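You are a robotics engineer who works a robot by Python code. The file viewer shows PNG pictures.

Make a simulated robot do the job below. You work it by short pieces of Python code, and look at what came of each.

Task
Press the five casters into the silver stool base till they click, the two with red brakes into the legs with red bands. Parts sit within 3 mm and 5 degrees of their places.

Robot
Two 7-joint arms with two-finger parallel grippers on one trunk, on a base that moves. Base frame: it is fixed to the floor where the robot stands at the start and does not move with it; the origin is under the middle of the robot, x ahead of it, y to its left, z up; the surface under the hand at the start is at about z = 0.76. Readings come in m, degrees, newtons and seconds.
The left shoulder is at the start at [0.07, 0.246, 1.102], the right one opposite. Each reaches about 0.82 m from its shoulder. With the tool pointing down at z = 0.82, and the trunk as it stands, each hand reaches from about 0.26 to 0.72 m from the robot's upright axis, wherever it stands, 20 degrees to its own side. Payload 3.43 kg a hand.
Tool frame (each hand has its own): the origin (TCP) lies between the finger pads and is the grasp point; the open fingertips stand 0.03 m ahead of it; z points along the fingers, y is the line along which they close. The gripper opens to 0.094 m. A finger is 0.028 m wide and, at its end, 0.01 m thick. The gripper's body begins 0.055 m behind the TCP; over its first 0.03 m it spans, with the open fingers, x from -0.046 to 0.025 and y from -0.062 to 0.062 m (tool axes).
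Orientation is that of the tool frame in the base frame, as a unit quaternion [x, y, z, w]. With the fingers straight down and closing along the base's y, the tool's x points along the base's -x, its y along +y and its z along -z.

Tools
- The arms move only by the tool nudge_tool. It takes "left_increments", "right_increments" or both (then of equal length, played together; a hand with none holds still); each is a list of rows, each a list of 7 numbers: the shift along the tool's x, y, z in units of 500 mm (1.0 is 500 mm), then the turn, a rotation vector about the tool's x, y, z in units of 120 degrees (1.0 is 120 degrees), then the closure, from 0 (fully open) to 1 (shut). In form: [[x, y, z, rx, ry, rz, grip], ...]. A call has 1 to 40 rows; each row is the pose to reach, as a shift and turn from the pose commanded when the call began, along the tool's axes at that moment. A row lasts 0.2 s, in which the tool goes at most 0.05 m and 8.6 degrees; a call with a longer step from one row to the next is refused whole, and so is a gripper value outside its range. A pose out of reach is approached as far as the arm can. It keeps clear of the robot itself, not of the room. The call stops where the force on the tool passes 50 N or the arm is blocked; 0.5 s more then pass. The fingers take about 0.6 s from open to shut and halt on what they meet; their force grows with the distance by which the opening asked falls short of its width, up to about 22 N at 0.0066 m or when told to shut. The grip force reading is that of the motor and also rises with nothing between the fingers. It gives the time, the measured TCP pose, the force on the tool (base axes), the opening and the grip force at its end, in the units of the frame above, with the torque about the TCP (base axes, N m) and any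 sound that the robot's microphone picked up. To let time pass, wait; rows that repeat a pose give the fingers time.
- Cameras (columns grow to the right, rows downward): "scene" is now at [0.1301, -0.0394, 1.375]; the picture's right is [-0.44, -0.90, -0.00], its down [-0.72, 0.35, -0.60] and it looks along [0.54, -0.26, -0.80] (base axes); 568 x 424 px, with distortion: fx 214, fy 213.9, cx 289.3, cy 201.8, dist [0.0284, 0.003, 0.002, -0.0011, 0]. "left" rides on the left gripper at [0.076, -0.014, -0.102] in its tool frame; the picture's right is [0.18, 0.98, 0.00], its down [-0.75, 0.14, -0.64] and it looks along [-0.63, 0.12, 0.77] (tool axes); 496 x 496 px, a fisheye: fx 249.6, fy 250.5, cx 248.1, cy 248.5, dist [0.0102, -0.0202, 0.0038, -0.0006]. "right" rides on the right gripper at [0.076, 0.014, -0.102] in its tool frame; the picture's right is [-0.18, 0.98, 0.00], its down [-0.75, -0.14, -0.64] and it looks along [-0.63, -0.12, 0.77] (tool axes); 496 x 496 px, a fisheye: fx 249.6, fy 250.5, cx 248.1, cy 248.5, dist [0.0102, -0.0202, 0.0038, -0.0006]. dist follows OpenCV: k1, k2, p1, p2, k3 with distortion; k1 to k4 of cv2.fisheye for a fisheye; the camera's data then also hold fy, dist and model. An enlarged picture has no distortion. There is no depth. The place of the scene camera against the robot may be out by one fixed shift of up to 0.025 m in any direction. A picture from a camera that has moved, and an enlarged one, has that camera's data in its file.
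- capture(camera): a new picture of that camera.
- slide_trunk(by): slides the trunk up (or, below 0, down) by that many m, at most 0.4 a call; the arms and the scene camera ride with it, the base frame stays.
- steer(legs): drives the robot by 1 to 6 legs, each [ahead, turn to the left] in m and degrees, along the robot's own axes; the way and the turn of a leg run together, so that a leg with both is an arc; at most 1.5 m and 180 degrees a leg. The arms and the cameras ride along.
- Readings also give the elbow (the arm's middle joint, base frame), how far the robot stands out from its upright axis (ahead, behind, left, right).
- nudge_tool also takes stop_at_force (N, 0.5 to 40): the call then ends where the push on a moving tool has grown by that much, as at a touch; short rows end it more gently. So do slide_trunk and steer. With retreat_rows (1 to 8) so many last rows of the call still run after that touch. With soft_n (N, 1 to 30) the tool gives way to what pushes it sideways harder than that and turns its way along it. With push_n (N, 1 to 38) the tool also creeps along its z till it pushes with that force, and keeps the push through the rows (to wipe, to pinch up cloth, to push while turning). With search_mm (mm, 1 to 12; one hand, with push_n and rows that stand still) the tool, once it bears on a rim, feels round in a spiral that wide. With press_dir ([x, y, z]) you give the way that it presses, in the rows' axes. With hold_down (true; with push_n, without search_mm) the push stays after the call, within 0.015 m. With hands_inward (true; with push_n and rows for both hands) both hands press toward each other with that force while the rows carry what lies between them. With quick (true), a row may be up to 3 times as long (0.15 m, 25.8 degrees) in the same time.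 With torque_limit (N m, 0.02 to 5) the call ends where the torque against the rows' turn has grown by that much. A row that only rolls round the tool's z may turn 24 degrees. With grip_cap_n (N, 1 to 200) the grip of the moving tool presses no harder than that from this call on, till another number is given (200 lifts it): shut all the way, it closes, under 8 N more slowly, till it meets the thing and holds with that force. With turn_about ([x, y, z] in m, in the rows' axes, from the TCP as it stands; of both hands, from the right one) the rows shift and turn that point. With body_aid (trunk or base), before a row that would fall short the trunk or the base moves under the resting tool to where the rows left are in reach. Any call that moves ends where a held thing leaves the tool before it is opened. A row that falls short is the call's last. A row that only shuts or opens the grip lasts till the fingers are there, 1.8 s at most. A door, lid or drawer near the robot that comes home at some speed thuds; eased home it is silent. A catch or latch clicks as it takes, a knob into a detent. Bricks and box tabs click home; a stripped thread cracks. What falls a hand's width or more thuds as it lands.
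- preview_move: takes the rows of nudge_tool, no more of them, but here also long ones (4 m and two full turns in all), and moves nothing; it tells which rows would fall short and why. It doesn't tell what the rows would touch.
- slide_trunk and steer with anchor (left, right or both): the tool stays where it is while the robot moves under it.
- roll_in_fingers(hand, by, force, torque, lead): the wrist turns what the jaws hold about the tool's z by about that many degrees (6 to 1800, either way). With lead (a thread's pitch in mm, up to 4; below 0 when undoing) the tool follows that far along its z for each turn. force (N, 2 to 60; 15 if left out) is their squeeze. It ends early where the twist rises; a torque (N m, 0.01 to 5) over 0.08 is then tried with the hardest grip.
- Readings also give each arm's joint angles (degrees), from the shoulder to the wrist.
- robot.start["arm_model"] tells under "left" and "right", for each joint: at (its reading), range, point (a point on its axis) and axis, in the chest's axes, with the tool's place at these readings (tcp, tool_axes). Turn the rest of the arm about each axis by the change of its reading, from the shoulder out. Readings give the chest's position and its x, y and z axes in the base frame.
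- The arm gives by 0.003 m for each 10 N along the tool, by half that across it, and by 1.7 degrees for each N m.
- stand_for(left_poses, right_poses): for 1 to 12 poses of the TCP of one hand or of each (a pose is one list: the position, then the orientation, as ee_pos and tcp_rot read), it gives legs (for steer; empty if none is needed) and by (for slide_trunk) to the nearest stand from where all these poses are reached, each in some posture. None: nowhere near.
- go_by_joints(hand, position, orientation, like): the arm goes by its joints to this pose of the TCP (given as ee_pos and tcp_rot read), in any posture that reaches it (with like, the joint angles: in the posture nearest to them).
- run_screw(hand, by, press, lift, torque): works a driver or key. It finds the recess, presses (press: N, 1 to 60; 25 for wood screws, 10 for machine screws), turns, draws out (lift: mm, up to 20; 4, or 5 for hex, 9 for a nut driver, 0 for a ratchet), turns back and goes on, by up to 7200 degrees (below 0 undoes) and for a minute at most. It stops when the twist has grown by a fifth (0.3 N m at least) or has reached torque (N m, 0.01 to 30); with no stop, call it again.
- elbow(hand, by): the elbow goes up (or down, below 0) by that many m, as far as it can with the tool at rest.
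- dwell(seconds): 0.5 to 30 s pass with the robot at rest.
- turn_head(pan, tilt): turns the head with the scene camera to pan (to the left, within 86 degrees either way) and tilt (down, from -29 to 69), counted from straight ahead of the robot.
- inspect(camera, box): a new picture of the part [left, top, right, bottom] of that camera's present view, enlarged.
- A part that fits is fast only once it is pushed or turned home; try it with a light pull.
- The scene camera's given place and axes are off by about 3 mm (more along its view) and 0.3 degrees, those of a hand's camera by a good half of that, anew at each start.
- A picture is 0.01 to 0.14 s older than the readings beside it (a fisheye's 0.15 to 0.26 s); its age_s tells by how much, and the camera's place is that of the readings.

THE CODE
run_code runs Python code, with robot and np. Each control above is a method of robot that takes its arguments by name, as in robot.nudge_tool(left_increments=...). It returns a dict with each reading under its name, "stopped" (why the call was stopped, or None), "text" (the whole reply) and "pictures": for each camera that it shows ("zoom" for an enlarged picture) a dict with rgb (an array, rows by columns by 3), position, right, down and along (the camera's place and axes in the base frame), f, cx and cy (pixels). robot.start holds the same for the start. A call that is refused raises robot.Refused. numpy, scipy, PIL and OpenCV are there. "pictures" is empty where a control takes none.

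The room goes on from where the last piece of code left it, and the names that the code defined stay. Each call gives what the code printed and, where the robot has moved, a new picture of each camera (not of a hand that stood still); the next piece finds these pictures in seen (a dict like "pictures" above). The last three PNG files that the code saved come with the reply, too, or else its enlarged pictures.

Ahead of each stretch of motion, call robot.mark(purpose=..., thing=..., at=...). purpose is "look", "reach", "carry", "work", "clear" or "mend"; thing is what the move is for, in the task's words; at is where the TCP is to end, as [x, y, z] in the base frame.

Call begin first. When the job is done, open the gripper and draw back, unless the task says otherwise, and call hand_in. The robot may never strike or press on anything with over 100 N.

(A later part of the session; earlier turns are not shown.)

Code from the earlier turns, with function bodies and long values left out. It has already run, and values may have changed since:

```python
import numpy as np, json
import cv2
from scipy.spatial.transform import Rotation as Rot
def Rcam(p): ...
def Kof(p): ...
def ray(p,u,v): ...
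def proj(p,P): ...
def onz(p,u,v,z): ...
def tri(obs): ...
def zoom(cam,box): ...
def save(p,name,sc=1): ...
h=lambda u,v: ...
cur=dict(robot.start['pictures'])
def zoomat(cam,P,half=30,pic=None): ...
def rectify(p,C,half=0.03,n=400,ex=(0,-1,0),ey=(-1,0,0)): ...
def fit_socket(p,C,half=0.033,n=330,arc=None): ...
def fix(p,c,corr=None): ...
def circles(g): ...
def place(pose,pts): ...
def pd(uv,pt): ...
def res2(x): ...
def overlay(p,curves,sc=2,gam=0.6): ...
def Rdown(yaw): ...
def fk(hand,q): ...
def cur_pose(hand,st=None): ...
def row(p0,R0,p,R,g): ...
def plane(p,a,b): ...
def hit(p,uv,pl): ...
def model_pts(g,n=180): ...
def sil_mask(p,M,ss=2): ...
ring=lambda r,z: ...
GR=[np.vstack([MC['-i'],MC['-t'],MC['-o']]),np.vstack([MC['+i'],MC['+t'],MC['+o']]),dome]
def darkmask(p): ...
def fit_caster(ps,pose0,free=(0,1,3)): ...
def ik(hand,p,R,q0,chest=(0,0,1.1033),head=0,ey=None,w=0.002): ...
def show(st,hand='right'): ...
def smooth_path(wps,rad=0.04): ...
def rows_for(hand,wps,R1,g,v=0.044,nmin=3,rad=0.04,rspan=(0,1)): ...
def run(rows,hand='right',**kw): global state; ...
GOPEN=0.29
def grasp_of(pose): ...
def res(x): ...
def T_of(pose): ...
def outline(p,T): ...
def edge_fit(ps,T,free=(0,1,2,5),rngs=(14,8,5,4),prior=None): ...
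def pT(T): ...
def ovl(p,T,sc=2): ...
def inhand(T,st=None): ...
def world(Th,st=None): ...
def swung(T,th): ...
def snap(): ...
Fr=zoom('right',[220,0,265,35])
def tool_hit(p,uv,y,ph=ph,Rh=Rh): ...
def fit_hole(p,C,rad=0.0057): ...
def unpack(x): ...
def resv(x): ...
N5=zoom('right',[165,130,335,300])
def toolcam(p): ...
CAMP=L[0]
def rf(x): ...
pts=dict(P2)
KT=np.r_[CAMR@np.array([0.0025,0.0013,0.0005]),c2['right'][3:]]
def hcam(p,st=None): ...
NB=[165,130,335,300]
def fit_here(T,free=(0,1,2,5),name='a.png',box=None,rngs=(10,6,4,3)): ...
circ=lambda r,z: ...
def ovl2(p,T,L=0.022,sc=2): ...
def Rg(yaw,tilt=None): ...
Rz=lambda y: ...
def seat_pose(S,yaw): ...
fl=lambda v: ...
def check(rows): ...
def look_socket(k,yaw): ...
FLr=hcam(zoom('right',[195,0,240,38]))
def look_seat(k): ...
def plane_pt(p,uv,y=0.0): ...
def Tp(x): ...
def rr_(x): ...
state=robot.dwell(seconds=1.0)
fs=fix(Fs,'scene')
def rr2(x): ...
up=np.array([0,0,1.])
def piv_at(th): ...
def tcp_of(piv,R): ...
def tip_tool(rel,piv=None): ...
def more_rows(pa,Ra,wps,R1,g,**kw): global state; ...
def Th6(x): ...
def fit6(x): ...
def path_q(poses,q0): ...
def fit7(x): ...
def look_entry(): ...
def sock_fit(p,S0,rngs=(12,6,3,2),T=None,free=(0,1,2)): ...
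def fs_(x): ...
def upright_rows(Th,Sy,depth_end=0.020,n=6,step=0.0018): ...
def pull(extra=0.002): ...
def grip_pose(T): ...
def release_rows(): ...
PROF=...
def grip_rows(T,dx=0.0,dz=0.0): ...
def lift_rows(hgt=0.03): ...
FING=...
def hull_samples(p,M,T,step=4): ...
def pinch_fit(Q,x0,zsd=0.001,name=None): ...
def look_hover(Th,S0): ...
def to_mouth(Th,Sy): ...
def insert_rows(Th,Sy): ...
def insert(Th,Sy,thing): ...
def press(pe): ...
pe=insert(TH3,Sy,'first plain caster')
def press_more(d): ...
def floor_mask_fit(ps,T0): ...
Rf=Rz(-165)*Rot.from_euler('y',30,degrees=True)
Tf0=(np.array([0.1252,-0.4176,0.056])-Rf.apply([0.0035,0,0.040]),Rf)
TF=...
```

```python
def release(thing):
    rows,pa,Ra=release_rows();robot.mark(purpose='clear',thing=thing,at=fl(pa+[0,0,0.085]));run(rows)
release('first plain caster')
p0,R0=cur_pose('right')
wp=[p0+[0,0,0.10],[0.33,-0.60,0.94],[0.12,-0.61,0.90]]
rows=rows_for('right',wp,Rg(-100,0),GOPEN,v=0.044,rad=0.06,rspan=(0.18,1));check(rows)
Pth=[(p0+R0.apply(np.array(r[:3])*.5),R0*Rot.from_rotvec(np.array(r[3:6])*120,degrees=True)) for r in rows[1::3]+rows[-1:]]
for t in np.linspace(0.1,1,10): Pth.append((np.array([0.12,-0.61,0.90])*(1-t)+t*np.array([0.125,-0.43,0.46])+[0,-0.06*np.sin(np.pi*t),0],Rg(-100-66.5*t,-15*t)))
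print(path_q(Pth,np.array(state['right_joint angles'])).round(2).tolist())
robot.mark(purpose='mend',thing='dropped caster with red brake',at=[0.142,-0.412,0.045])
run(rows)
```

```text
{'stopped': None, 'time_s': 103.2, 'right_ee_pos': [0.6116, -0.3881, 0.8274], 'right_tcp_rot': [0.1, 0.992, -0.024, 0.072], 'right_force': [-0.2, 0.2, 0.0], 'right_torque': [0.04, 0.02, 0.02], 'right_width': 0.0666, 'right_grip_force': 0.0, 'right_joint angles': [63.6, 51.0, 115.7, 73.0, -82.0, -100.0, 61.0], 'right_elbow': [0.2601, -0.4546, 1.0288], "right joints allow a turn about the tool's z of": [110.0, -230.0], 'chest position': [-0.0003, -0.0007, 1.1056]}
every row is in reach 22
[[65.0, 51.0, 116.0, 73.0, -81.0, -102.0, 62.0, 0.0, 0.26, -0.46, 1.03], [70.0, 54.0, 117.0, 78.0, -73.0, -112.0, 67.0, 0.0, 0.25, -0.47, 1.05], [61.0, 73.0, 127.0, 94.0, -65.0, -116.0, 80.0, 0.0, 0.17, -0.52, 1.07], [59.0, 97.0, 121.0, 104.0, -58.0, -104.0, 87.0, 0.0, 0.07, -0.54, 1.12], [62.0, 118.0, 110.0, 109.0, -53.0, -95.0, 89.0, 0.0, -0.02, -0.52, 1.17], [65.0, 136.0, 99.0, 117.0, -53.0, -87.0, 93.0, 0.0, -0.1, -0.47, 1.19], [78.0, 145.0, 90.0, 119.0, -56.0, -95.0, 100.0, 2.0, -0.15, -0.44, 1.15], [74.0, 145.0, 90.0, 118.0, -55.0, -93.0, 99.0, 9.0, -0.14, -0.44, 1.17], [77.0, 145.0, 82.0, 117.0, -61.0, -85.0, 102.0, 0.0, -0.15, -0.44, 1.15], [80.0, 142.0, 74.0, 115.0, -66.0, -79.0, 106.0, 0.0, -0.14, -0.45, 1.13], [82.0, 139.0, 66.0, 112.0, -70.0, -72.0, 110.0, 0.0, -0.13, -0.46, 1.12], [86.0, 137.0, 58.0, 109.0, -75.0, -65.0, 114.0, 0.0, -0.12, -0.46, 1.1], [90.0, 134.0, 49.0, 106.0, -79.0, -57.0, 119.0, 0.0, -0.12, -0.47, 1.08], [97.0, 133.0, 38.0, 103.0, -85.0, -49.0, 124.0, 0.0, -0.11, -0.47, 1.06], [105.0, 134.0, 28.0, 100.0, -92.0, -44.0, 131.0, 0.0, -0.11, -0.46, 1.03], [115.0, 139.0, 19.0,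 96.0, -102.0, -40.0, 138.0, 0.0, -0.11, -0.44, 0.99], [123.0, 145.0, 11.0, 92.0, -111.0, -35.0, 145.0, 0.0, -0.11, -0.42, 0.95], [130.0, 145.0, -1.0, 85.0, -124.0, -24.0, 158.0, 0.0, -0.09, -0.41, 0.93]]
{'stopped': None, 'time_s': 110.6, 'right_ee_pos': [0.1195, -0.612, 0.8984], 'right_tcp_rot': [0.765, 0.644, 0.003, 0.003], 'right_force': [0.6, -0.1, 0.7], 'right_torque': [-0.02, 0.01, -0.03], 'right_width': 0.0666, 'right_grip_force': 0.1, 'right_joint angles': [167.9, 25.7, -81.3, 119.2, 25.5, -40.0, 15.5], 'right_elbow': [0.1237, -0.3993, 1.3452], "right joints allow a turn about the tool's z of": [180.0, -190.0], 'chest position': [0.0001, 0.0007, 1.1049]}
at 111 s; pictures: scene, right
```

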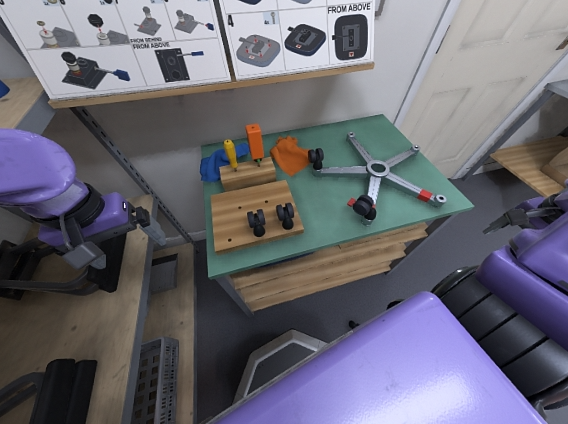

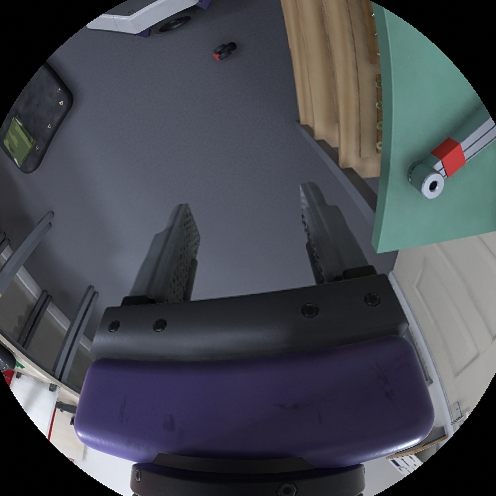

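```python
snap();cur['left']=robot.capture(camera='left')['pictures']['left']
zf=hcam(zoomat('right',[0.125,-0.415,0.03],22))
TF0=(np.array([0.1455,-0.4113,0.0196]),Rz(-166.5)*Rot.from_euler('y',27,degrees=True))
TF,e=edge_fit([zf,FLr],TF0,(0,1,2,5),rngs=(20,12,8,5,3));print(pT(TF),e);save(ovl2(zf,TF,0.02),'a.png')
lp=fix(cur['left'],'left');print('table left edge',onz(lp,197,107,0.76),onz(lp,178,170,0.76))
print('thing behind',onz(hcam(cur['right']),73,100,0),onz(hcam(cur['right']),35,172,0),onz(hcam(cur['right']),52,213,0),onz(hcam(cur['right']),93,288,0))
q0=np.array(state['right_joint angles']);p0,R0=cur_pose('right')
Pth=[(p0*(1-t)+t*np.array([0.11,-0.42,0.47]),Rg(-100-66.5*t,-19*t)) for t in np.linspace(0.1,1,10)]+[(np.array([0.145,-0.411,0.375]),Rg(-166.5,-19))]
print(path_q(Pth,q0).round(2).tolist())
print(robot.preview_move(right_increments=[row(p0,R0,*a,GOPEN) for a in Pth])['text'])
print(ik('left',[0.46,0.195,0.99],Rdown(0),np.array(state['left_joint angles']),ey=0.275))
```

```text
[ 0.1445 -0.4121  0.0145] rpy [   0.45   27.   -165.52] 1.1799255074531898
table left edge [0.4096 0.0879 0.76  ] [0.5065 0.0687 0.76  ]
thing behind [-0.5506 -0.2646  0.    ] [-1.0132 -0.4132  0.    ] [-1.0914 -0.6691  0.    ] [-1.2776 -1.2666  0.    ]
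[[165.0, 31.0, -79.0, 121.0, 30.0, -34.0, 15.0, 0.0, 0.14, -0.42, 1.33], [165.0, 38.0, -78.0, 122.0, 32.0, -28.0, 16.0, 0.0, 0.13, -0.45, 1.31], [166.0, 46.0, -77.0, 122.0, 34.0, -21.0, 16.0, 0.0, 0.12, -0.47, 1.28], [168.0, 54.0, -78.0, 120.0, 40.0, -15.0, 11.0, 0.0, 0.11, -0.5, 1.25], [168.0, 63.0, -78.0, 118.0, 62.0, -11.0, -8.0, 0.0, 0.1, -0.52, 1.21], [168.0, 72.0, -78.0, 114.0, 91.0, -11.0, -33.0, 0.0, 0.09, -0.53, 1.16], [166.0, 81.0, -76.0, 109.0, 111.0, -14.0, -47.0, 0.0, 0.08, -0.54, 1.12], [166.0, 91.0, -76.0, 103.0, 121.0, -18.0, -51.0, 0.0, 0.07, -0.53, 1.07], [166.0, 101.0, -76.0, 96.0, 126.0, -22.0, -50.0, 0.0, 0.06, -0.52, 1.02], [166.0, 111.0, -75.0, 87.0, 126.0, -25.0, -45.0, 0.0, 0.05, -0.51, 0.98], [168.0, 134.0, -64.0, 56.0, 88.0, -10.0, -24.0, 0.0, 0.04, -0.44, 0.89]]
every row is in reach
(array([160.7783,   6.9112,  12.3768, 111.7553,   2.7034, -60.1564,
        34.2197]), np.float64(3.3915932098303368e-06), array([0.192 , 0.2752, 1.3659]))
at 111 s; pictures: scene, a.png
```

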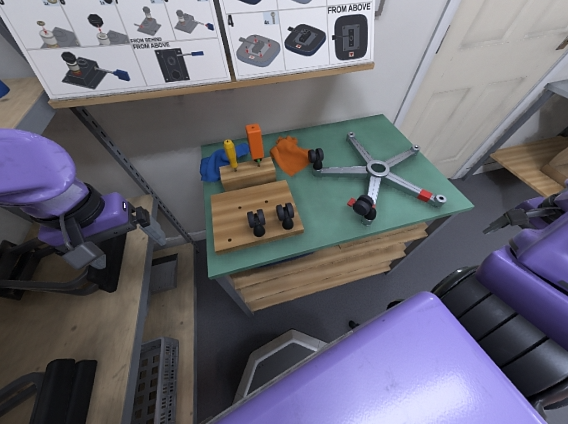

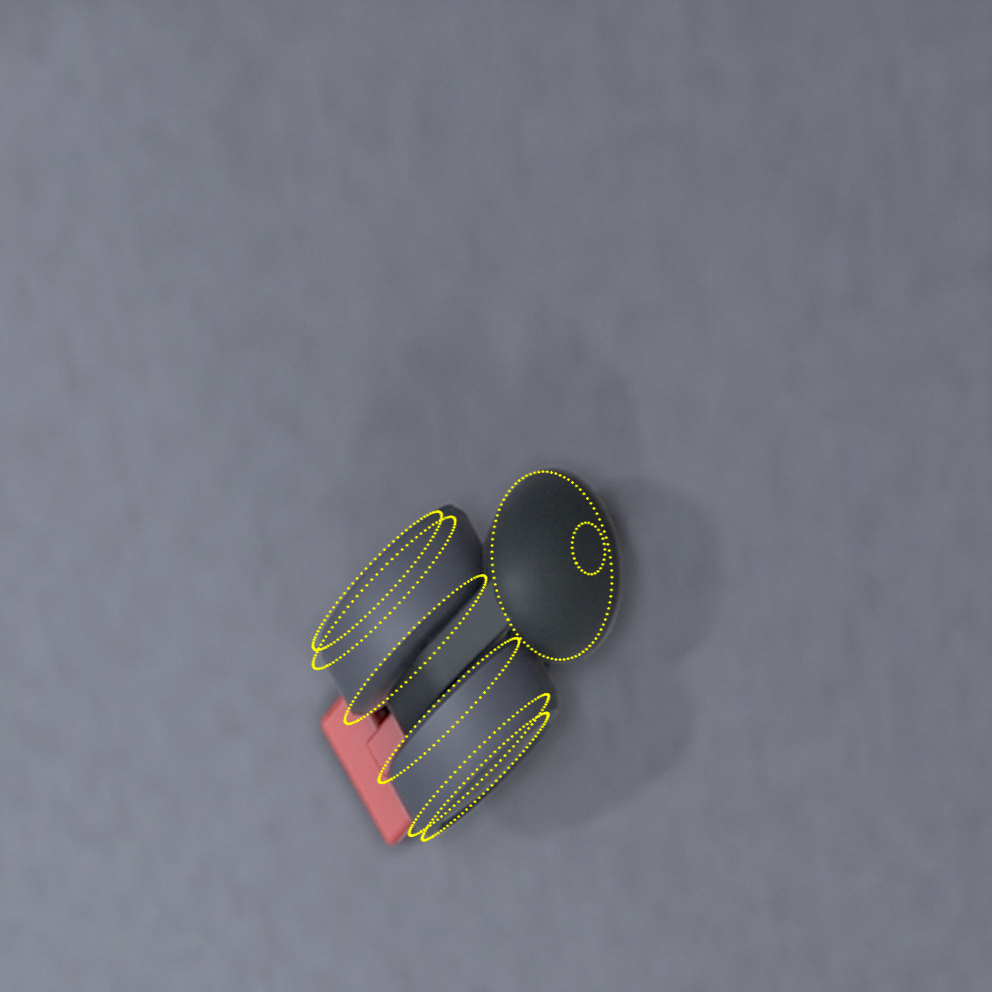

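```python
park=[0.46,0.20,0.99]
q,e,el=ik('left',park,Rdown(0),np.array(state['left_joint angles']),ey=0.27);print(q,el)
robot.mark(purpose='mend',thing='dropped caster (left hand clear of the table)',at=park)
state=robot.go_by_joints(hand='left',position=park,orientation=[0,1,0,0],like=fl(q));show(state,'left');print(state['stands out'])
robot.mark(purpose='mend',thing='dropped caster with red brake',at=[0.142,-0.412,0.045])
rows=rows_for('right',[[0.115,-0.42,0.54]],Rg(-166,-19),GOPEN,v=0.046);check(rows)
run(rows)
assert state['stopped'] is None and state['right_elbow'][0]<0.18 and state['left_elbow'][1]<0.29
state=robot.slide_trunk(by=-0.40);show(state);show(state,'left')
snap()
zf=hcam(zoomat('right',[0.125,-0.415,0.03],70))
TF,e=edge_fit([zf],(np.r_[TF[0][:2],0.0185],Rz(-166)*Rot.from_euler('y',27,degrees=True)),(0,1,2,5),rngs=(24,12,8,5,3));print(pT(TF),e);save(ovl2(zf,TF,0.02),'a.png')
```

```text
[161.2427   5.7799  10.8727 111.9016   4.5817 -59.7826  31.8368] [0.1902 0.2702 1.3673]
{'stopped': None, 'time_s': 111.6, 'left_ee_pos': [0.4602, 0.1996, 0.9901], 'left_tcp_rot': [0.002, 1.0, 0.001, 0.001], 'left_force': [0.1, 0.1, 0.9], 'left_torque': [0.01, 0.01, 0.01], 'left_width': 0.094, 'left_grip_force': 0.0, 'left_joint angles': [161.2, 5.2, 10.6, 112.1, 5.0, -59.0, 30.9], 'left_elbow': [0.1897, 0.2677, 1.3701], 'chest position': [-0.0003, 0.0005, 1.105]}
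[0.517, 0.272, 0.322, 0.662]
every row is in reach 14
{'stopped': None, 'time_s': 114.9, 'right_ee_pos': [0.1132, -0.419, 0.5396], 'right_tcp_rot': [0.98, 0.118, 0.159, -0.021], 'right_force': [-0.7, 0.5, 0.4], 'right_torque': [0.01, 0.01, 0.01], 'right_width': 0.0666, 'right_grip_force': 0.1, 'right_joint angles': [145.4, 98.3, -55.2, 104.8, 136.7, -26.7, -55.2], 'right_elbow': [0.0458, -0.5276, 1.0417], "right joints allow a turn about the tool's z of": [280.0, -120.0], 'chest position': [0.0001, 0.0006, 1.1049]}
{'stopped': None, 'time_s': 120.2, 'right_ee_pos': [0.1132, -0.4193, 0.14], 'right_tcp_rot': [0.98, 0.119, 0.159, -0.021], 'right_force': [0.4, -0.5, 0.1], 'right_torque': [0.03, 0.05, 0.0], 'right_width': 0.0666, 'right_grip_force': 0.1, 'right_joint angles': [146.6, 98.0, -56.5, 104.9, 136.8, -26.9, -54.9], 'right_elbow': [0.0478, -0.528, 0.6413], 'chest position': [-0.0012, 0.0008, 0.706]}
{'stopped': None, 'time_s': 120.2, 'left_ee_pos': [0.4595, 0.2005, 0.5917], 'left_tcp_rot': [0.002, 1.0, 0.001, 0.002], 'left_force': [1.1, -0.2, 0.2], 'left_torque': [-0.03, 0.01, 0.01], 'left_width': 0.094, 'left_grip_force': 0.0, 'left_joint angles': [161.4, 5.2, 10.5, 112.2, 5.1, -59.2, 30.9], 'left_elbow': [0.1895, 0.2674, 0.9715], 'chest position': [-0.0012, 0.0008, 0.706]}
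[ 0.1454 -0.4137  0.0183] rpy [  -0.33   27.   -166.72] 0.7413767478344955
at 120 s; pictures: scene, right, left, a.png
```

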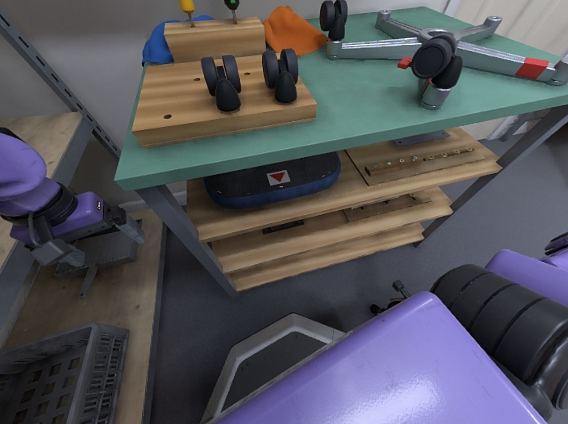

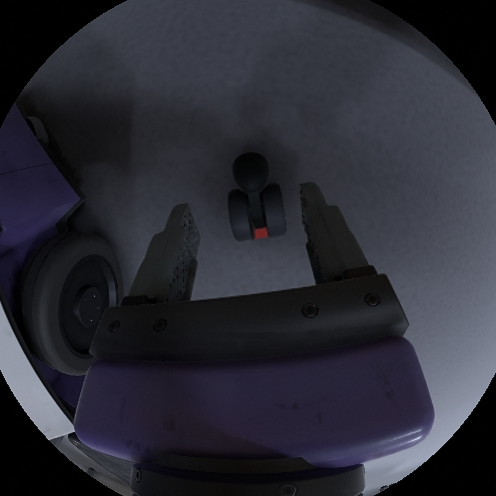

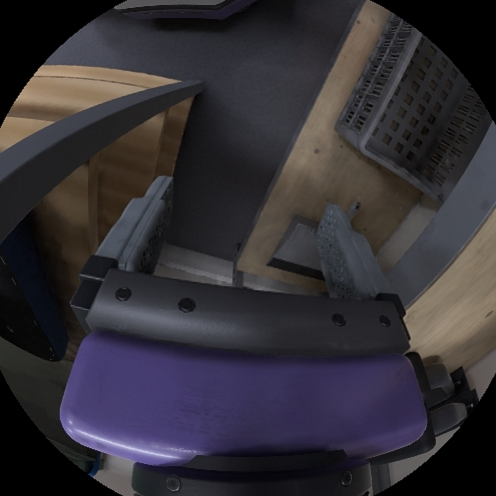

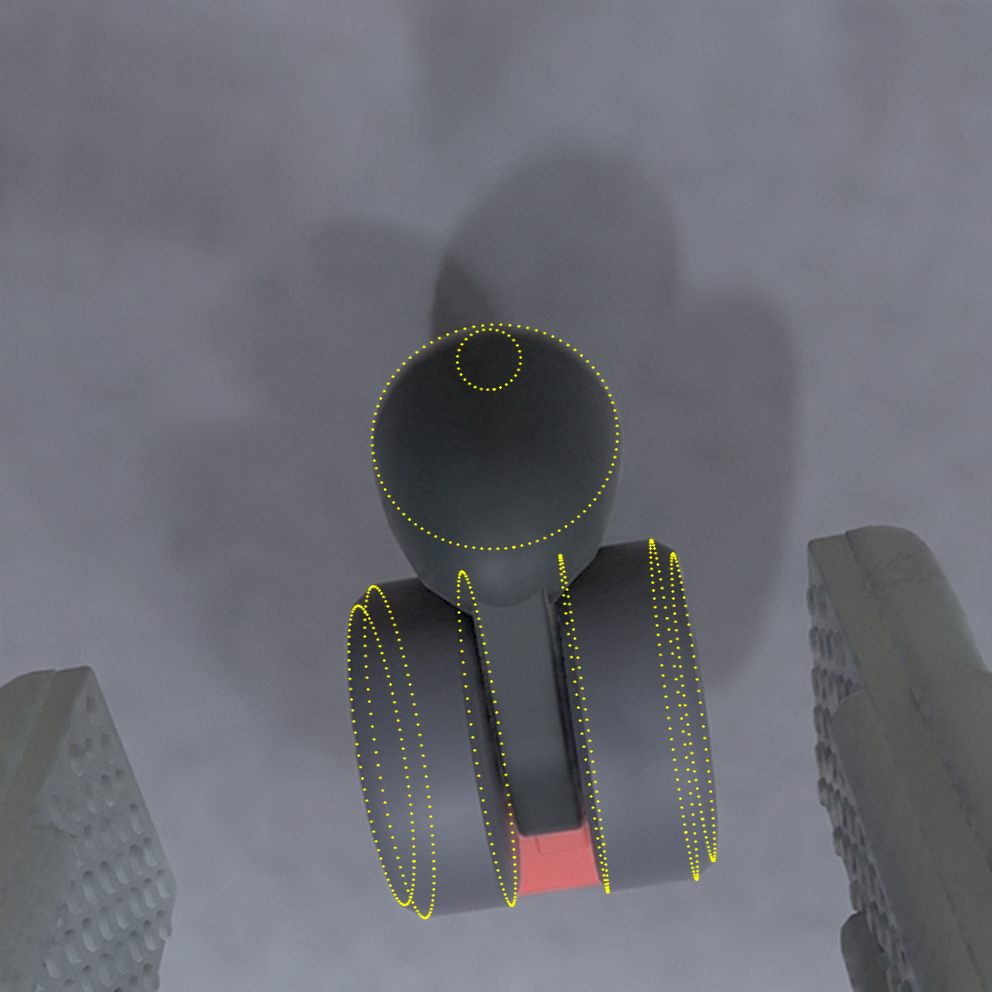

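```python
pN=fix(toolcam(N5),'right',KT)
for uv,xp in (((149,612),0.0113),((135,595),0.0113),((219,772),-0.0113),((205,755),-0.0113)): print('rail end',hit(pN,h(*uv),(np.array([1.,0,0]),xp)))
GR[2]=np.vstack([ring(r,z) for r,z in PROF])
def floor_pose(T,pz):
    yaw=np.degrees(np.arctan2(*T[1].apply([1,0,0])[1::-1]));Rr=Rg(yaw,-17);return T[0]+T[1].apply([0,0,0.0048])-Rr.apply([-0.0078,0,pz]),Rr
g,Rr=floor_pose(TF,0.040)
rows=rows_for('right',[g],Rr,GOPEN,v=0.025);check(rows);run(rows)
TF,z=fit_here(TF,free=(0,1,2,4,5),rngs=(14,8,5,3))
Qn=zoom('right',NB);Th=inhand(TF);print('pivot',Th[0]+Th[1].apply([0,0,0.0048]))
```

```text
rail end [ 0.0113 -0.0307  0.0015]
rail end [ 0.0113 -0.0328  0.005 ]
rail end [-0.0113 -0.0309  0.0023]
rail end [-0.0113 -0.0331  0.0055]
every row is in reach 5
{'stopped': None, 'time_s': 121.7, 'right_ee_pos': [0.1383, -0.4139, 0.063], 'right_tcp_rot': [0.982, 0.117, 0.149, -0.02], 'right_force': [0.2, -0.3, 0.1], 'right_torque': [0.0, -0.02, -0.03], 'right_width': 0.0666, 'right_grip_force': 0.1, 'right_joint angles': [159.0, 114.1, -60.5, 86.5, 144.5, -17.1, -72.3], 'right_elbow': [0.0312, -0.4994, 0.5702], "right joints allow a turn about the tool's z of": [270.0, -110.0], 'chest position': [-0.0012, 0.0008, 0.7061]}
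fit [ 0.1428 -0.413   0.0157] rpy [   0.28   20.96 -165.23] 0.41 | in hand [-0.0097  0.0004  0.0466] [0.18 3.68 1.16]
pivot [-0.01    0.0004  0.0418]
at 122 s; pictures: scene, right, a.png
```

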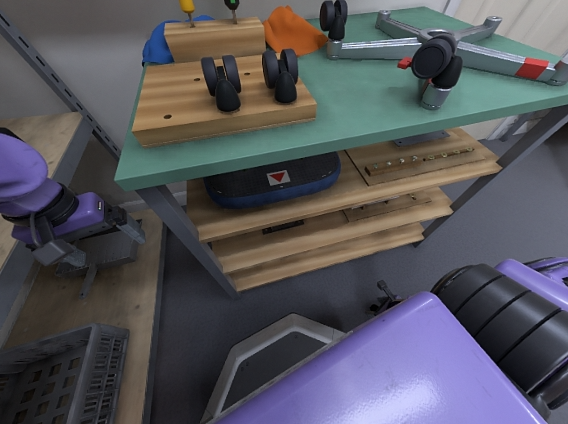

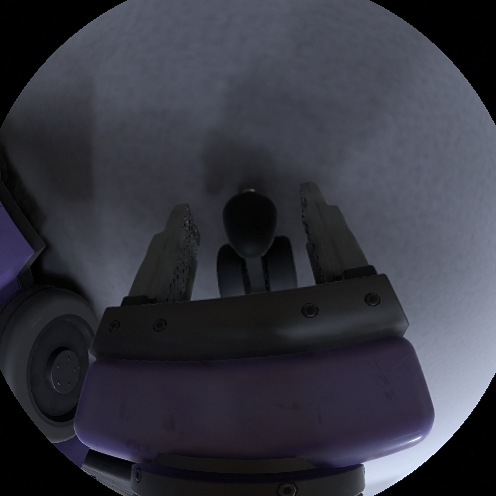

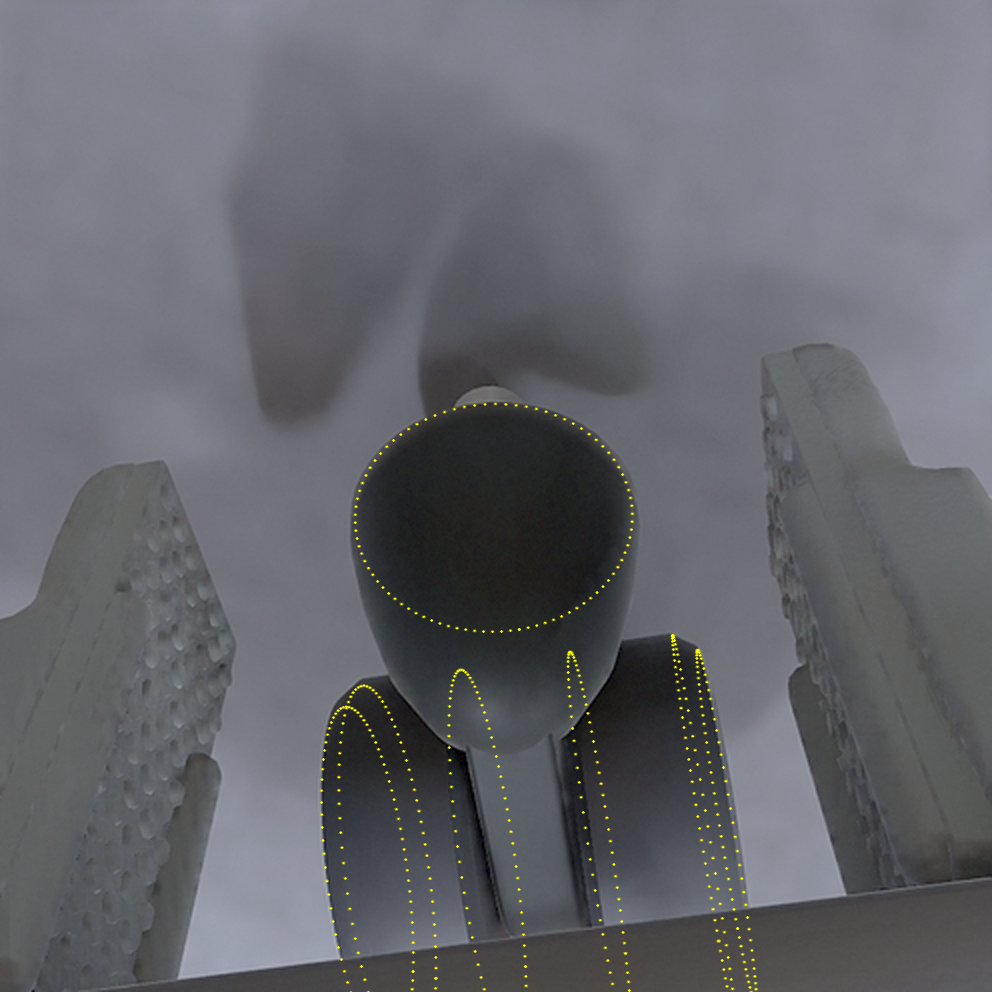

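```python
keepF=FING;FING=[f+[0,0.017*np.sign(f[0,1]),0] for f in keepF]
xf,THf,e=pinch_fit(Qn,[-0.0085,0.0004,0.040,8,0],0.005,name='a.png');print(xf,e);FING=keepF
T2,e=edge_fit([z],world(THf),(0,1,2,5),(6,4,3));Th=inhand(T2);print('with wheels',Th[0]+Th[1].apply([0,0,0.0048]),pT(T2),e)
```

```text
[-0.0092  0.0005  0.0408  7.2907  0.0436] 0.27281253160154584
with wheels [-0.0091  0.0005  0.041 ] [ 0.1437 -0.4129  0.0168] rpy [  -0.36   24.57 -166.79] 0.5447707232049855
at 122 s; pictures: a.png
```

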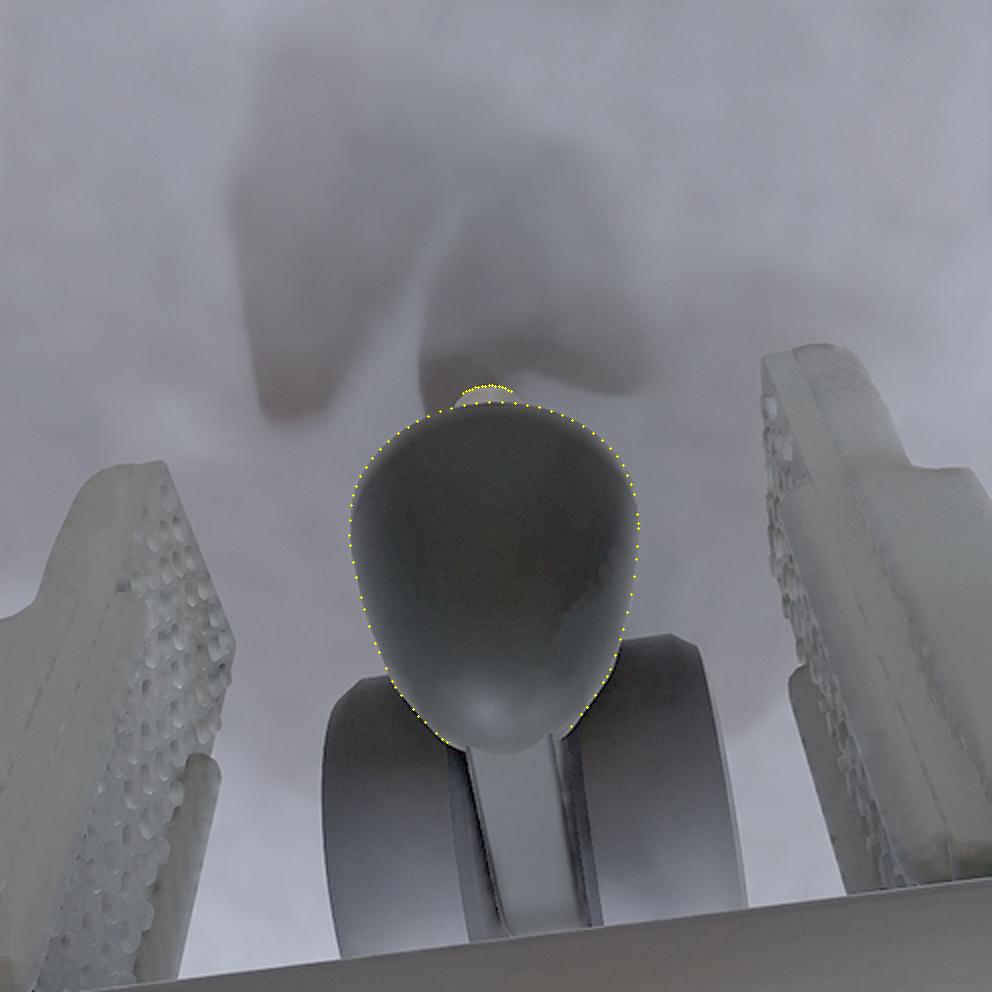

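```python
p0,R0=cur_pose('right');pv=p0+R0.apply(xf[:3]);Rr=R0*Rot.from_euler('y',-2,degrees=True)
g=pv-Rr.apply([-0.0075,0,0.0202])
rows=rows_for('right',[g],Rr,GOPEN,v=0.009)
for i,r in enumerate(rows): r[6]=GOPEN+(0.42-GOPEN)*(i+1)/len(rows)
rows+=[rows[-1][:6]+[0.5],rows[-1][:6]+[0.57],rows[-1][:6]+[1.0],rows[-1][:6]+[1.0]]
run(rows)
Qg=zoom('right',NB);xf,THf,e=pinch_fit(Qg,[-0.0075,0,0.0205,9.3,0],0.005,name='a.png');print(xf,e)
```

```text
{'stopped': None, 'time_s': 124.2, 'left_mean force': [0.25, 0.17, -0.08], 'right_ee_pos': [0.1432, -0.4144, 0.0426], 'right_tcp_rot': [0.985, 0.114, 0.132, -0.016], 'right_force': [0.0, 0.5, -0.3], 'right_mean force': [0.19, 0.19, 0.14], 'right_torque': [-0.03, -0.01, -0.02], 'right_width': 0.0347, 'right_grip_force': 22.0, 'right_joint angles': [166.0, 117.2, -66.7, 81.2, 152.0, -15.8, -78.4], 'right_elbow': [0.0429, -0.49, 0.5513], "right joints allow a turn about the tool's z of": [270.0, -100.0], 'chest position': [-0.0013, 0.0008, 0.7061]}
[-0.008  -0.0002  0.0187  9.4055  0.4422] 0.26340480666792015
at 124 s; pictures: scene, right, a.png
```

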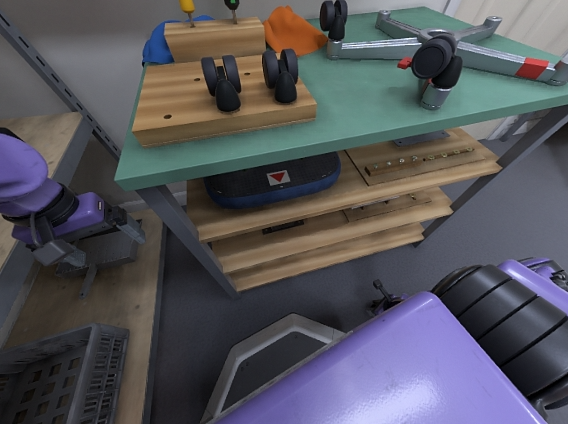

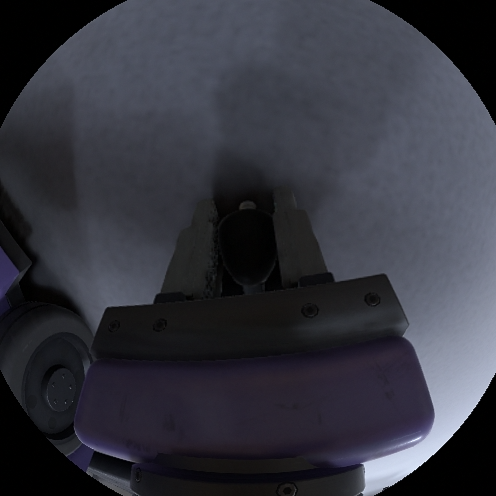

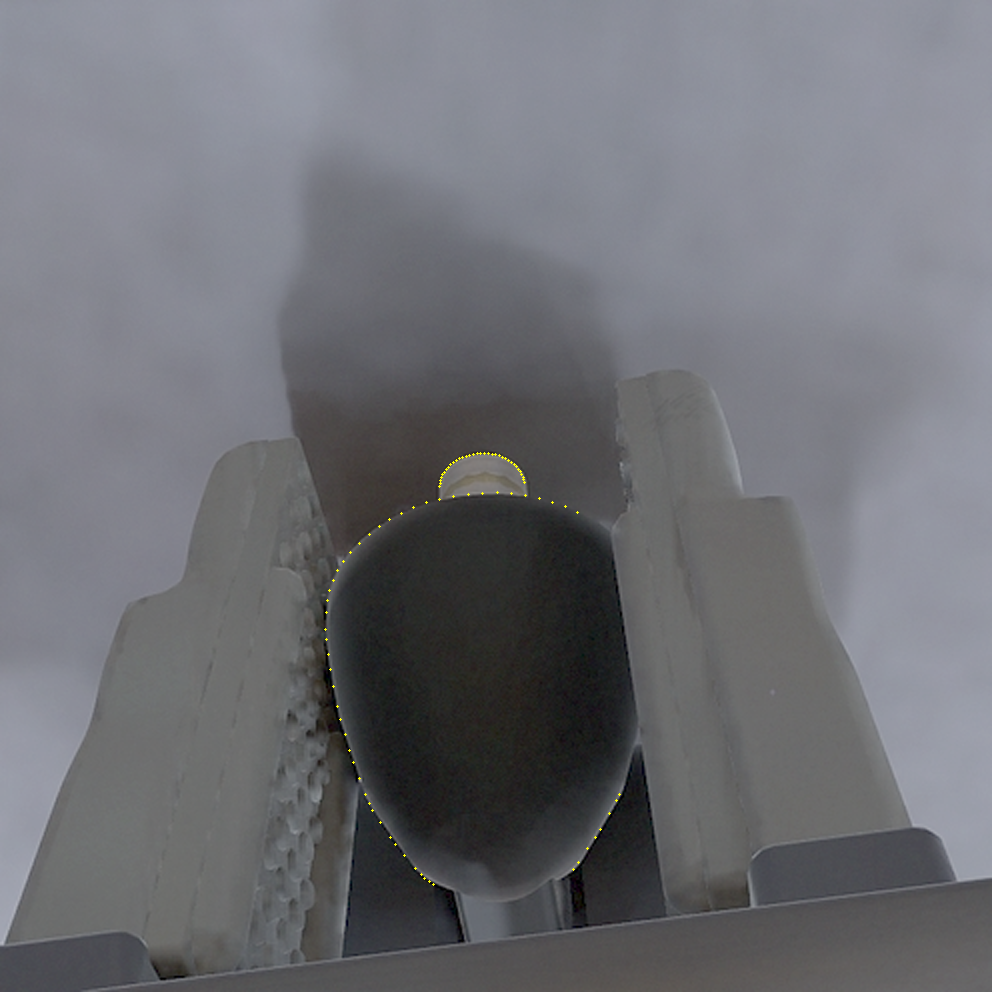

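```python
def tip_back(steps):
    p0,R0=cur_pose('right');c=p0+R0.apply(xf[:3]);ax=R0.apply([0,-1,0]);rows=[]
    for dz,an in steps:
        D=Rot.from_rotvec(ax*np.radians(an));rows.append(row(p0,R0,c+D.apply(p0-c)+up*dz,D*R0,1.0))
    return rows
rows=tip_back(((0.002,2),(0.005,6),(0.008,11),(0.010,14)));check(rows)
robot.mark(purpose='mend',thing='dropped caster with red brake',at=fl(seat_pose(pts['R2'],-10)))
run(rows)
Qg2=zoom('right',NB);save(np.hstack([overlay(Qg,[],1,0.5),overlay(Qg2,[],1,0.5)]),'a.png')
print(pinch_fit(Qg2,xf,0.001)[::2])
```

```text
right hand would fall short: row 2, 3, 4 (row 2: joint 1, 5 at its end (1 is at the shoulder); short by 0.003 m and 4.0 degrees; another posture of the arm reaches the last pose; with body_aid the robot looks for a place from which the rows are in reach) 4
Traceback (most recent call last):
  File "code71", line 7, in <module>
    rows=tip_back(((0.002,2),(0.005,6),(0.008,11),(0.010,14)));check(rows)
                                                               ~~~~~^^^^^^
  File "code30", line 9, in check
    t=robot.preview_move(right_increments=rows)['text'];print(t,len(rows));assert t.startswith('every row')
                                                                                  ~~~~~~~~~~~~^^^^^^^^^^^^^
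AssertionError
at 124 s; pictures: scene
```

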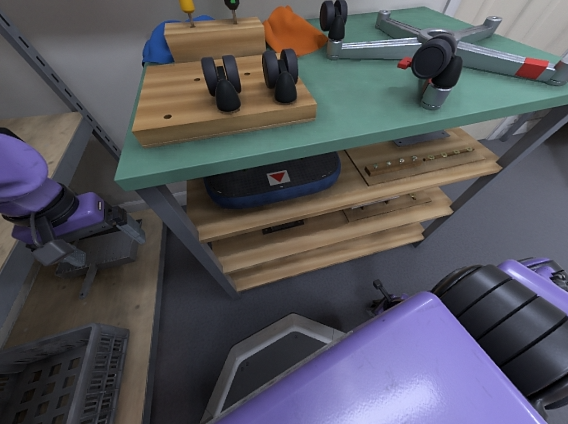

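```python
rows=tip_back(((0.002,0),(0.006,0),(0.010,0),(0.013,0)));check(rows)
robot.mark(purpose='mend',thing='dropped caster with red brake',at=fl(seat_pose(pts['R2'],-10)))
run(rows)
Qg2=zoom('right',NB);save(np.hstack([overlay(Qg,[],1,0.5),overlay(Qg2,[],1,0.5)]),'a.png')
print(pinch_fit(Qg2,xf,0.001)[::2])
```

```text
every row is in reach 4
{'stopped': None, 'time_s': 125.5, 'right_ee_pos': [0.1442, -0.414, 0.0549], 'right_tcp_rot': [0.985, 0.113, 0.133, -0.016], 'right_force': [-0.7, 0.3, -1.4], 'right_torque': [0.0, -0.01, 0.0], 'right_width': 0.0347, 'right_grip_force': 21.4, 'right_joint angles': [165.8, 114.3, -67.3, 85.3, 153.8, -17.5, -78.3], 'right_elbow': [0.0441, -0.4997, 0.5651], "right joints allow a turn about the tool's z of": [270.0, -100.0], 'chest position': [-0.0012, 0.0008, 0.706]}
(array([-0.008 , -0.0002,  0.0187,  9.4729,  0.4647]), np.float64(0.2747498986611719))
at 125 s; pictures: scene, right, a.png
```

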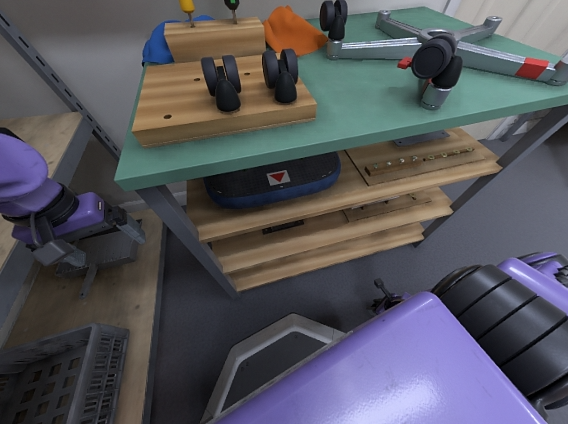

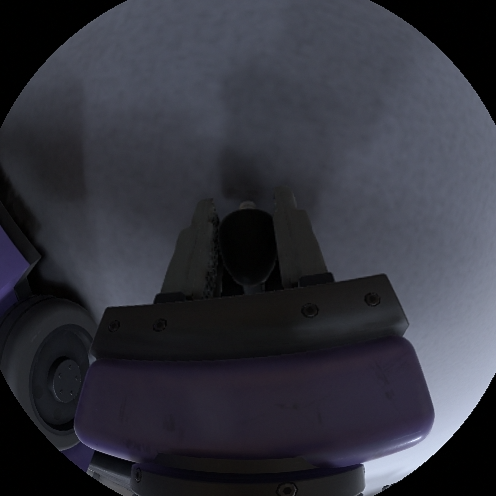

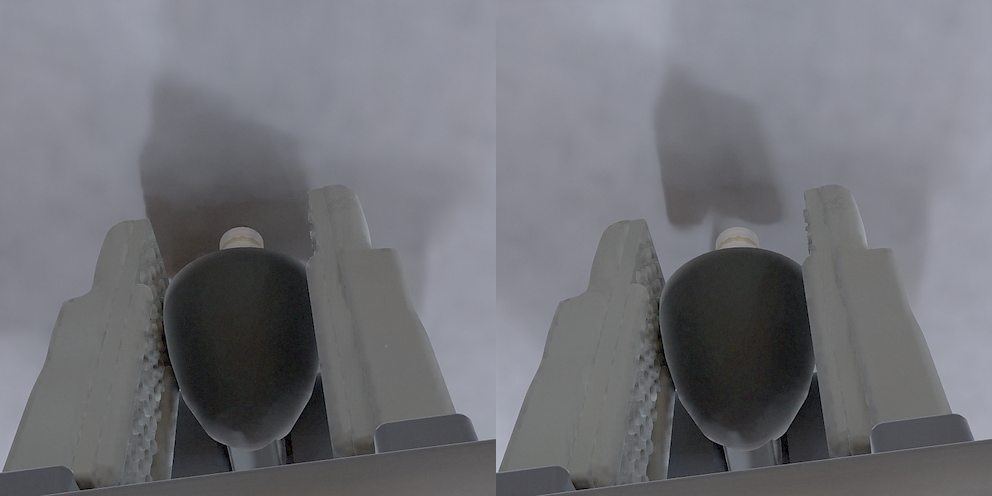

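```python
p0,R0=cur_pose('right');q0=np.array(state['right_joint angles'])
ss=lambda t,a,b:(lambda u:3*u*u-2*u**3)(np.clip((t-a)/(b-a),0,1))
def up_path(n):
    out=[]
    for t in np.arange(1,n+1)/n:
        p=np.array([p0[0]+(0.14-p0[0])*t-0.03*np.sin(np.pi*t),p0[1]+(-0.655-p0[1])*ss(t,0,0.75),p0[2]+(0.50-p0[2])*ss(t,0,1)])
        out.append((p,Rg(-166.8+151.8*ss(t,0.05,1),-15.3+40*ss(t,0.1,0.7))))
    return out
print(path_q(up_path(30),q0)[1::2].round(2).tolist())
rows=[row(p0,R0,*a,1.0) for a in up_path(36)]
print(robot.preview_move(right_increments=rows)['text'],np.linalg.norm(np.array(rows)[:,3:6],axis=1).max()*120)
```

```text
[[164.0, 113.0, -66.0, 86.0, 151.0, -17.0, -76.0, 0.0, 0.04, -0.5, 0.57], [161.0, 109.0, -64.0, 88.0, 146.0, -15.0, -74.0, 0.0, 0.04, -0.51, 0.59], [164.0, 102.0, -68.0, 92.0, 148.0, -12.0, -80.0, 0.0, 0.05, -0.52, 0.62], [168.0, 95.0, -73.0, 96.0, 162.0, -7.0, -103.0, 3.0, 0.07, -0.53, 0.65], [111.0, 79.0, -21.0, 101.0, 162.0, -8.0, -104.0, 0.0, 0.12, -0.53, 0.7], [121.0, 68.0, -36.0, 106.0, 158.0, -10.0, -104.0, 0.0, 0.16, -0.52, 0.73], [125.0, 58.0, -45.0, 112.0, 154.0, -16.0, -107.0, 0.0, 0.19, -0.5, 0.77], [128.0, 50.0, -54.0, 116.0, 149.0, -25.0, -110.0, 0.0, 0.21, -0.48, 0.79], [132.0, 46.0, -63.0, 119.0, 140.0, -35.0, -113.0, 0.0, 0.21, -0.47, 0.82], [137.0, 42.0, -72.0, 120.0, 129.0, -45.0, -113.0, 0.0, 0.21, -0.46, 0.84], [139.0, 39.0, -78.0, 119.0, 117.0, -53.0, -111.0, 0.0, 0.21, -0.45, 0.86], [141.0, 36.0, -83.0, 118.0, 109.0, -61.0, -111.0, 0.0, 0.21, -0.44, 0.87], [142.0, 34.0, -86.0, 116.0, 103.0, -66.0, -111.0, 0.0, 0.21, -0.43, 0.88], [143.0, 33.0, -87.0, 115.0, 99.0, -70.0, -111.0, 0.0, 0.21, -0.43, 0.89], [143.0, 32.0, -87.0, 114.0, 98.0, -70.0, -111.0, 0.0, 0.21, -0.42, 0.89]]
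right hand would fall short: row 10, 11, 12, 13, 14, 15, 16 (row 10: joint 1, 5 at its end (1 is at the shoulder); short by 0.009 m and 3.0 degrees; another posture of the arm reaches the last pose; with body_aid the robot looks for a place from which the rows are in reach) 153.66235208413002
at 125 s; pictures: scene
```

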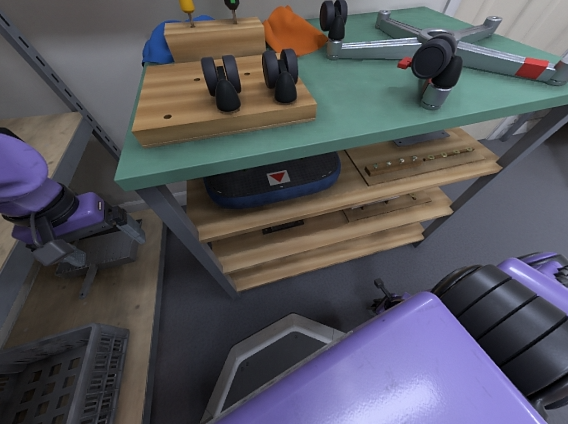

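```python
CH=np.array([0,0,1.105])
def jpath(qa,qb,n=10):
    for t in np.arange(0,n+1)/n:
        tcp,M,Pj,_=fk('right',qa+(qb-qa)*t);Rc=Rot.from_matrix(M)*THf[1]
        com=Rc.apply([np.cos(np.radians(47)),0,np.sin(np.radians(47))]);tq=np.cross(com,[0,0,-1.])@Rc.apply([0,1,0])
        print(round(t,1),(tcp+CH).round(3),'elbow',(Pj[3]+CH).round(2),'cam',(tcp+CH+M@CAMP).round(2),'moment',round(tq,2))
wpA=[0.14,-0.655,0.90];RA=Rg(-25,25)
qa,e,el=ik('right',wpA,RA,np.array([160,32,-87,114,80,-60,-100.]),chest=CH);print(qa,e,el);jpath(q0,qa)
SR2=np.r_[pts['R2'][:2]+[0,0.001],0.7953]
tt=THf[1].apply([0,0,-0.02])+THf[0]
print(path_q([(SR2+[0,0,dz]-Rg(-25,tl).apply(tt),Rg(-25,tl)) for dz,tl in ((0.04,25),(0.0,25),(-0.02,9))],qa) if False else '')
qq=qa
for dz,tl in ((0.04,25),(0.0,25),(-0.02,9)):
    qq,e,el=ik('right',SR2+[0,0,dz]-Rg(-25,tl).apply(tt),Rg(-25,tl),qq,chest=CH);print(qq.round(0),round(e,4),el)
```

```text
[ 159.2474   30.2456  -88.4252  117.4803   85.2941  -51.8333 -107.3019] 3.796043116496539e-06 [ 0.154  -0.4174  1.3248]
0.0 [ 0.145 -0.413  0.456] elbow [ 0.05 -0.5   0.96] cam [ 0.19 -0.42  0.57] moment 0.93
0.1 [ 0.139 -0.475  0.487] elbow [ 0.05 -0.52  1.  ] cam [ 0.18 -0.45  0.6 ] moment 0.9
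0.2 [ 0.136 -0.529  0.525] elbow [ 0.06 -0.53  1.04] cam [ 0.17 -0.47  0.64] moment 0.84
0.3 [ 0.136 -0.575  0.568] elbow [ 0.07 -0.54  1.08] cam [ 0.15 -0.5   0.67] moment 0.75
0.4 [ 0.137 -0.612  0.615] elbow [ 0.08 -0.54  1.12] cam [ 0.14 -0.52  0.71] moment 0.66
0.5 [ 0.139 -0.639  0.664] elbow [ 0.09 -0.53  1.16] cam [ 0.12 -0.54  0.74] moment 0.57
0.6 [ 0.141 -0.658  0.714] elbow [ 0.11 -0.52  1.2 ] cam [ 0.1  -0.56  0.78] moment 0.5
0.7 [ 0.143 -0.668  0.763] elbow [ 0.12 -0.5   1.24] cam [ 0.08 -0.57  0.83] moment 0.45
0.8 [ 0.143 -0.671  0.811] elbow [ 0.13 -0.48  1.27] cam [ 0.07 -0.58  0.87] moment 0.43
0.9 [ 0.143 -0.666  0.857] elbow [ 0.14 -0.45  1.3 ] cam [ 0.06 -0.59  0.92] moment 0.43
1.0 [ 0.14  -0.655  0.9  ] elbow [ 0.15 -0.42  1.32] cam [ 0.04 -0.59  0.96] moment 0.46

[145.  30. -64. 105.  85. -42. -91.] 0.0 [ 0.2156 -0.4158  1.2913]
[143.  36. -60. 103.  89. -38. -98.] 0.0 [ 0.2136 -0.438   1.2701]
[124.  31. -57.  91.  75. -51. -66.] 0.0 [ 0.276  -0.4145  1.2228]
at 125 s; pictures: none, as the robot has not moved
```

```python
p0,R0=cur_pose('right');t0_,M0,_,_=fk('right',q0);rows=[]
for t in np.arange(1,33)/32:
    tcp,M,_,_=fk('right',q0+(qa-q0)*ss(t,0,1));rows.append(row(t0_,Rot.from_matrix(M0),tcp,Rot.from_matrix(M),1.0))
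check(rows);run(rows)
print(pinch_fit(zoom('right',NB),xf,0.001)[::2])
assert state['stopped'] is None
state=robot.slide_trunk(by=0.40);show(state)
Qg3=zoom('right',NB);save(np.hstack([overlay(Qg,[],1,0.5),overlay(Qg3,[],1,0.5)]),'a.png')
print(pinch_fit(Qg3,xf,0.001)[::2])
```

```text
every row is in reach 32
{'stopped': None, 'time_s': 132.1, 'right_ee_pos': [0.1407, -0.6551, 0.4988], 'right_tcp_rot': [0.211, 0.953, -0.046, 0.21], 'right_force': [-0.1, -0.5, -1.2], 'right_torque': [0.01, 0.05, 0.0], 'right_width': 0.0347, 'right_grip_force': 22.1, 'right_joint angles': [143.3, 29.7, -86.8, 117.4, 100.9, -65.9, -106.2], 'right_elbow': [0.213, -0.415, 0.8954], "right joints allow a turn about the tool's z of": [280.0, -100.0], 'chest position': [-0.0012, 0.0007, 0.7065]}
(array([-0.0081, -0.0002,  0.0188,  9.737 ,  0.4399]), np.float64(0.26075280253736455))
{'stopped': None, 'time_s': 137.4, 'right_ee_pos': [0.1415, -0.6542, 0.9002], 'right_tcp_rot': [0.211, 0.954, -0.044, 0.21], 'right_force': [0.9, -0.2, -0.5], 'right_torque': [0.05, 0.04, 0.01], 'right_width': 0.0347, 'right_grip_force': 22.0, 'right_joint angles': [143.0, 29.6, -86.8, 117.6, 101.2, -66.2, -106.1], 'right_elbow': [0.2148, -0.4166, 1.2941], 'chest position': [0.0014, -0.0011, 1.1057]}
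(array([-0.0081, -0.0002,  0.0189,  9.9917,  0.4672]), np.float64(0.25131824928779717))
at 137 s; pictures: scene, right, left, a.png
```

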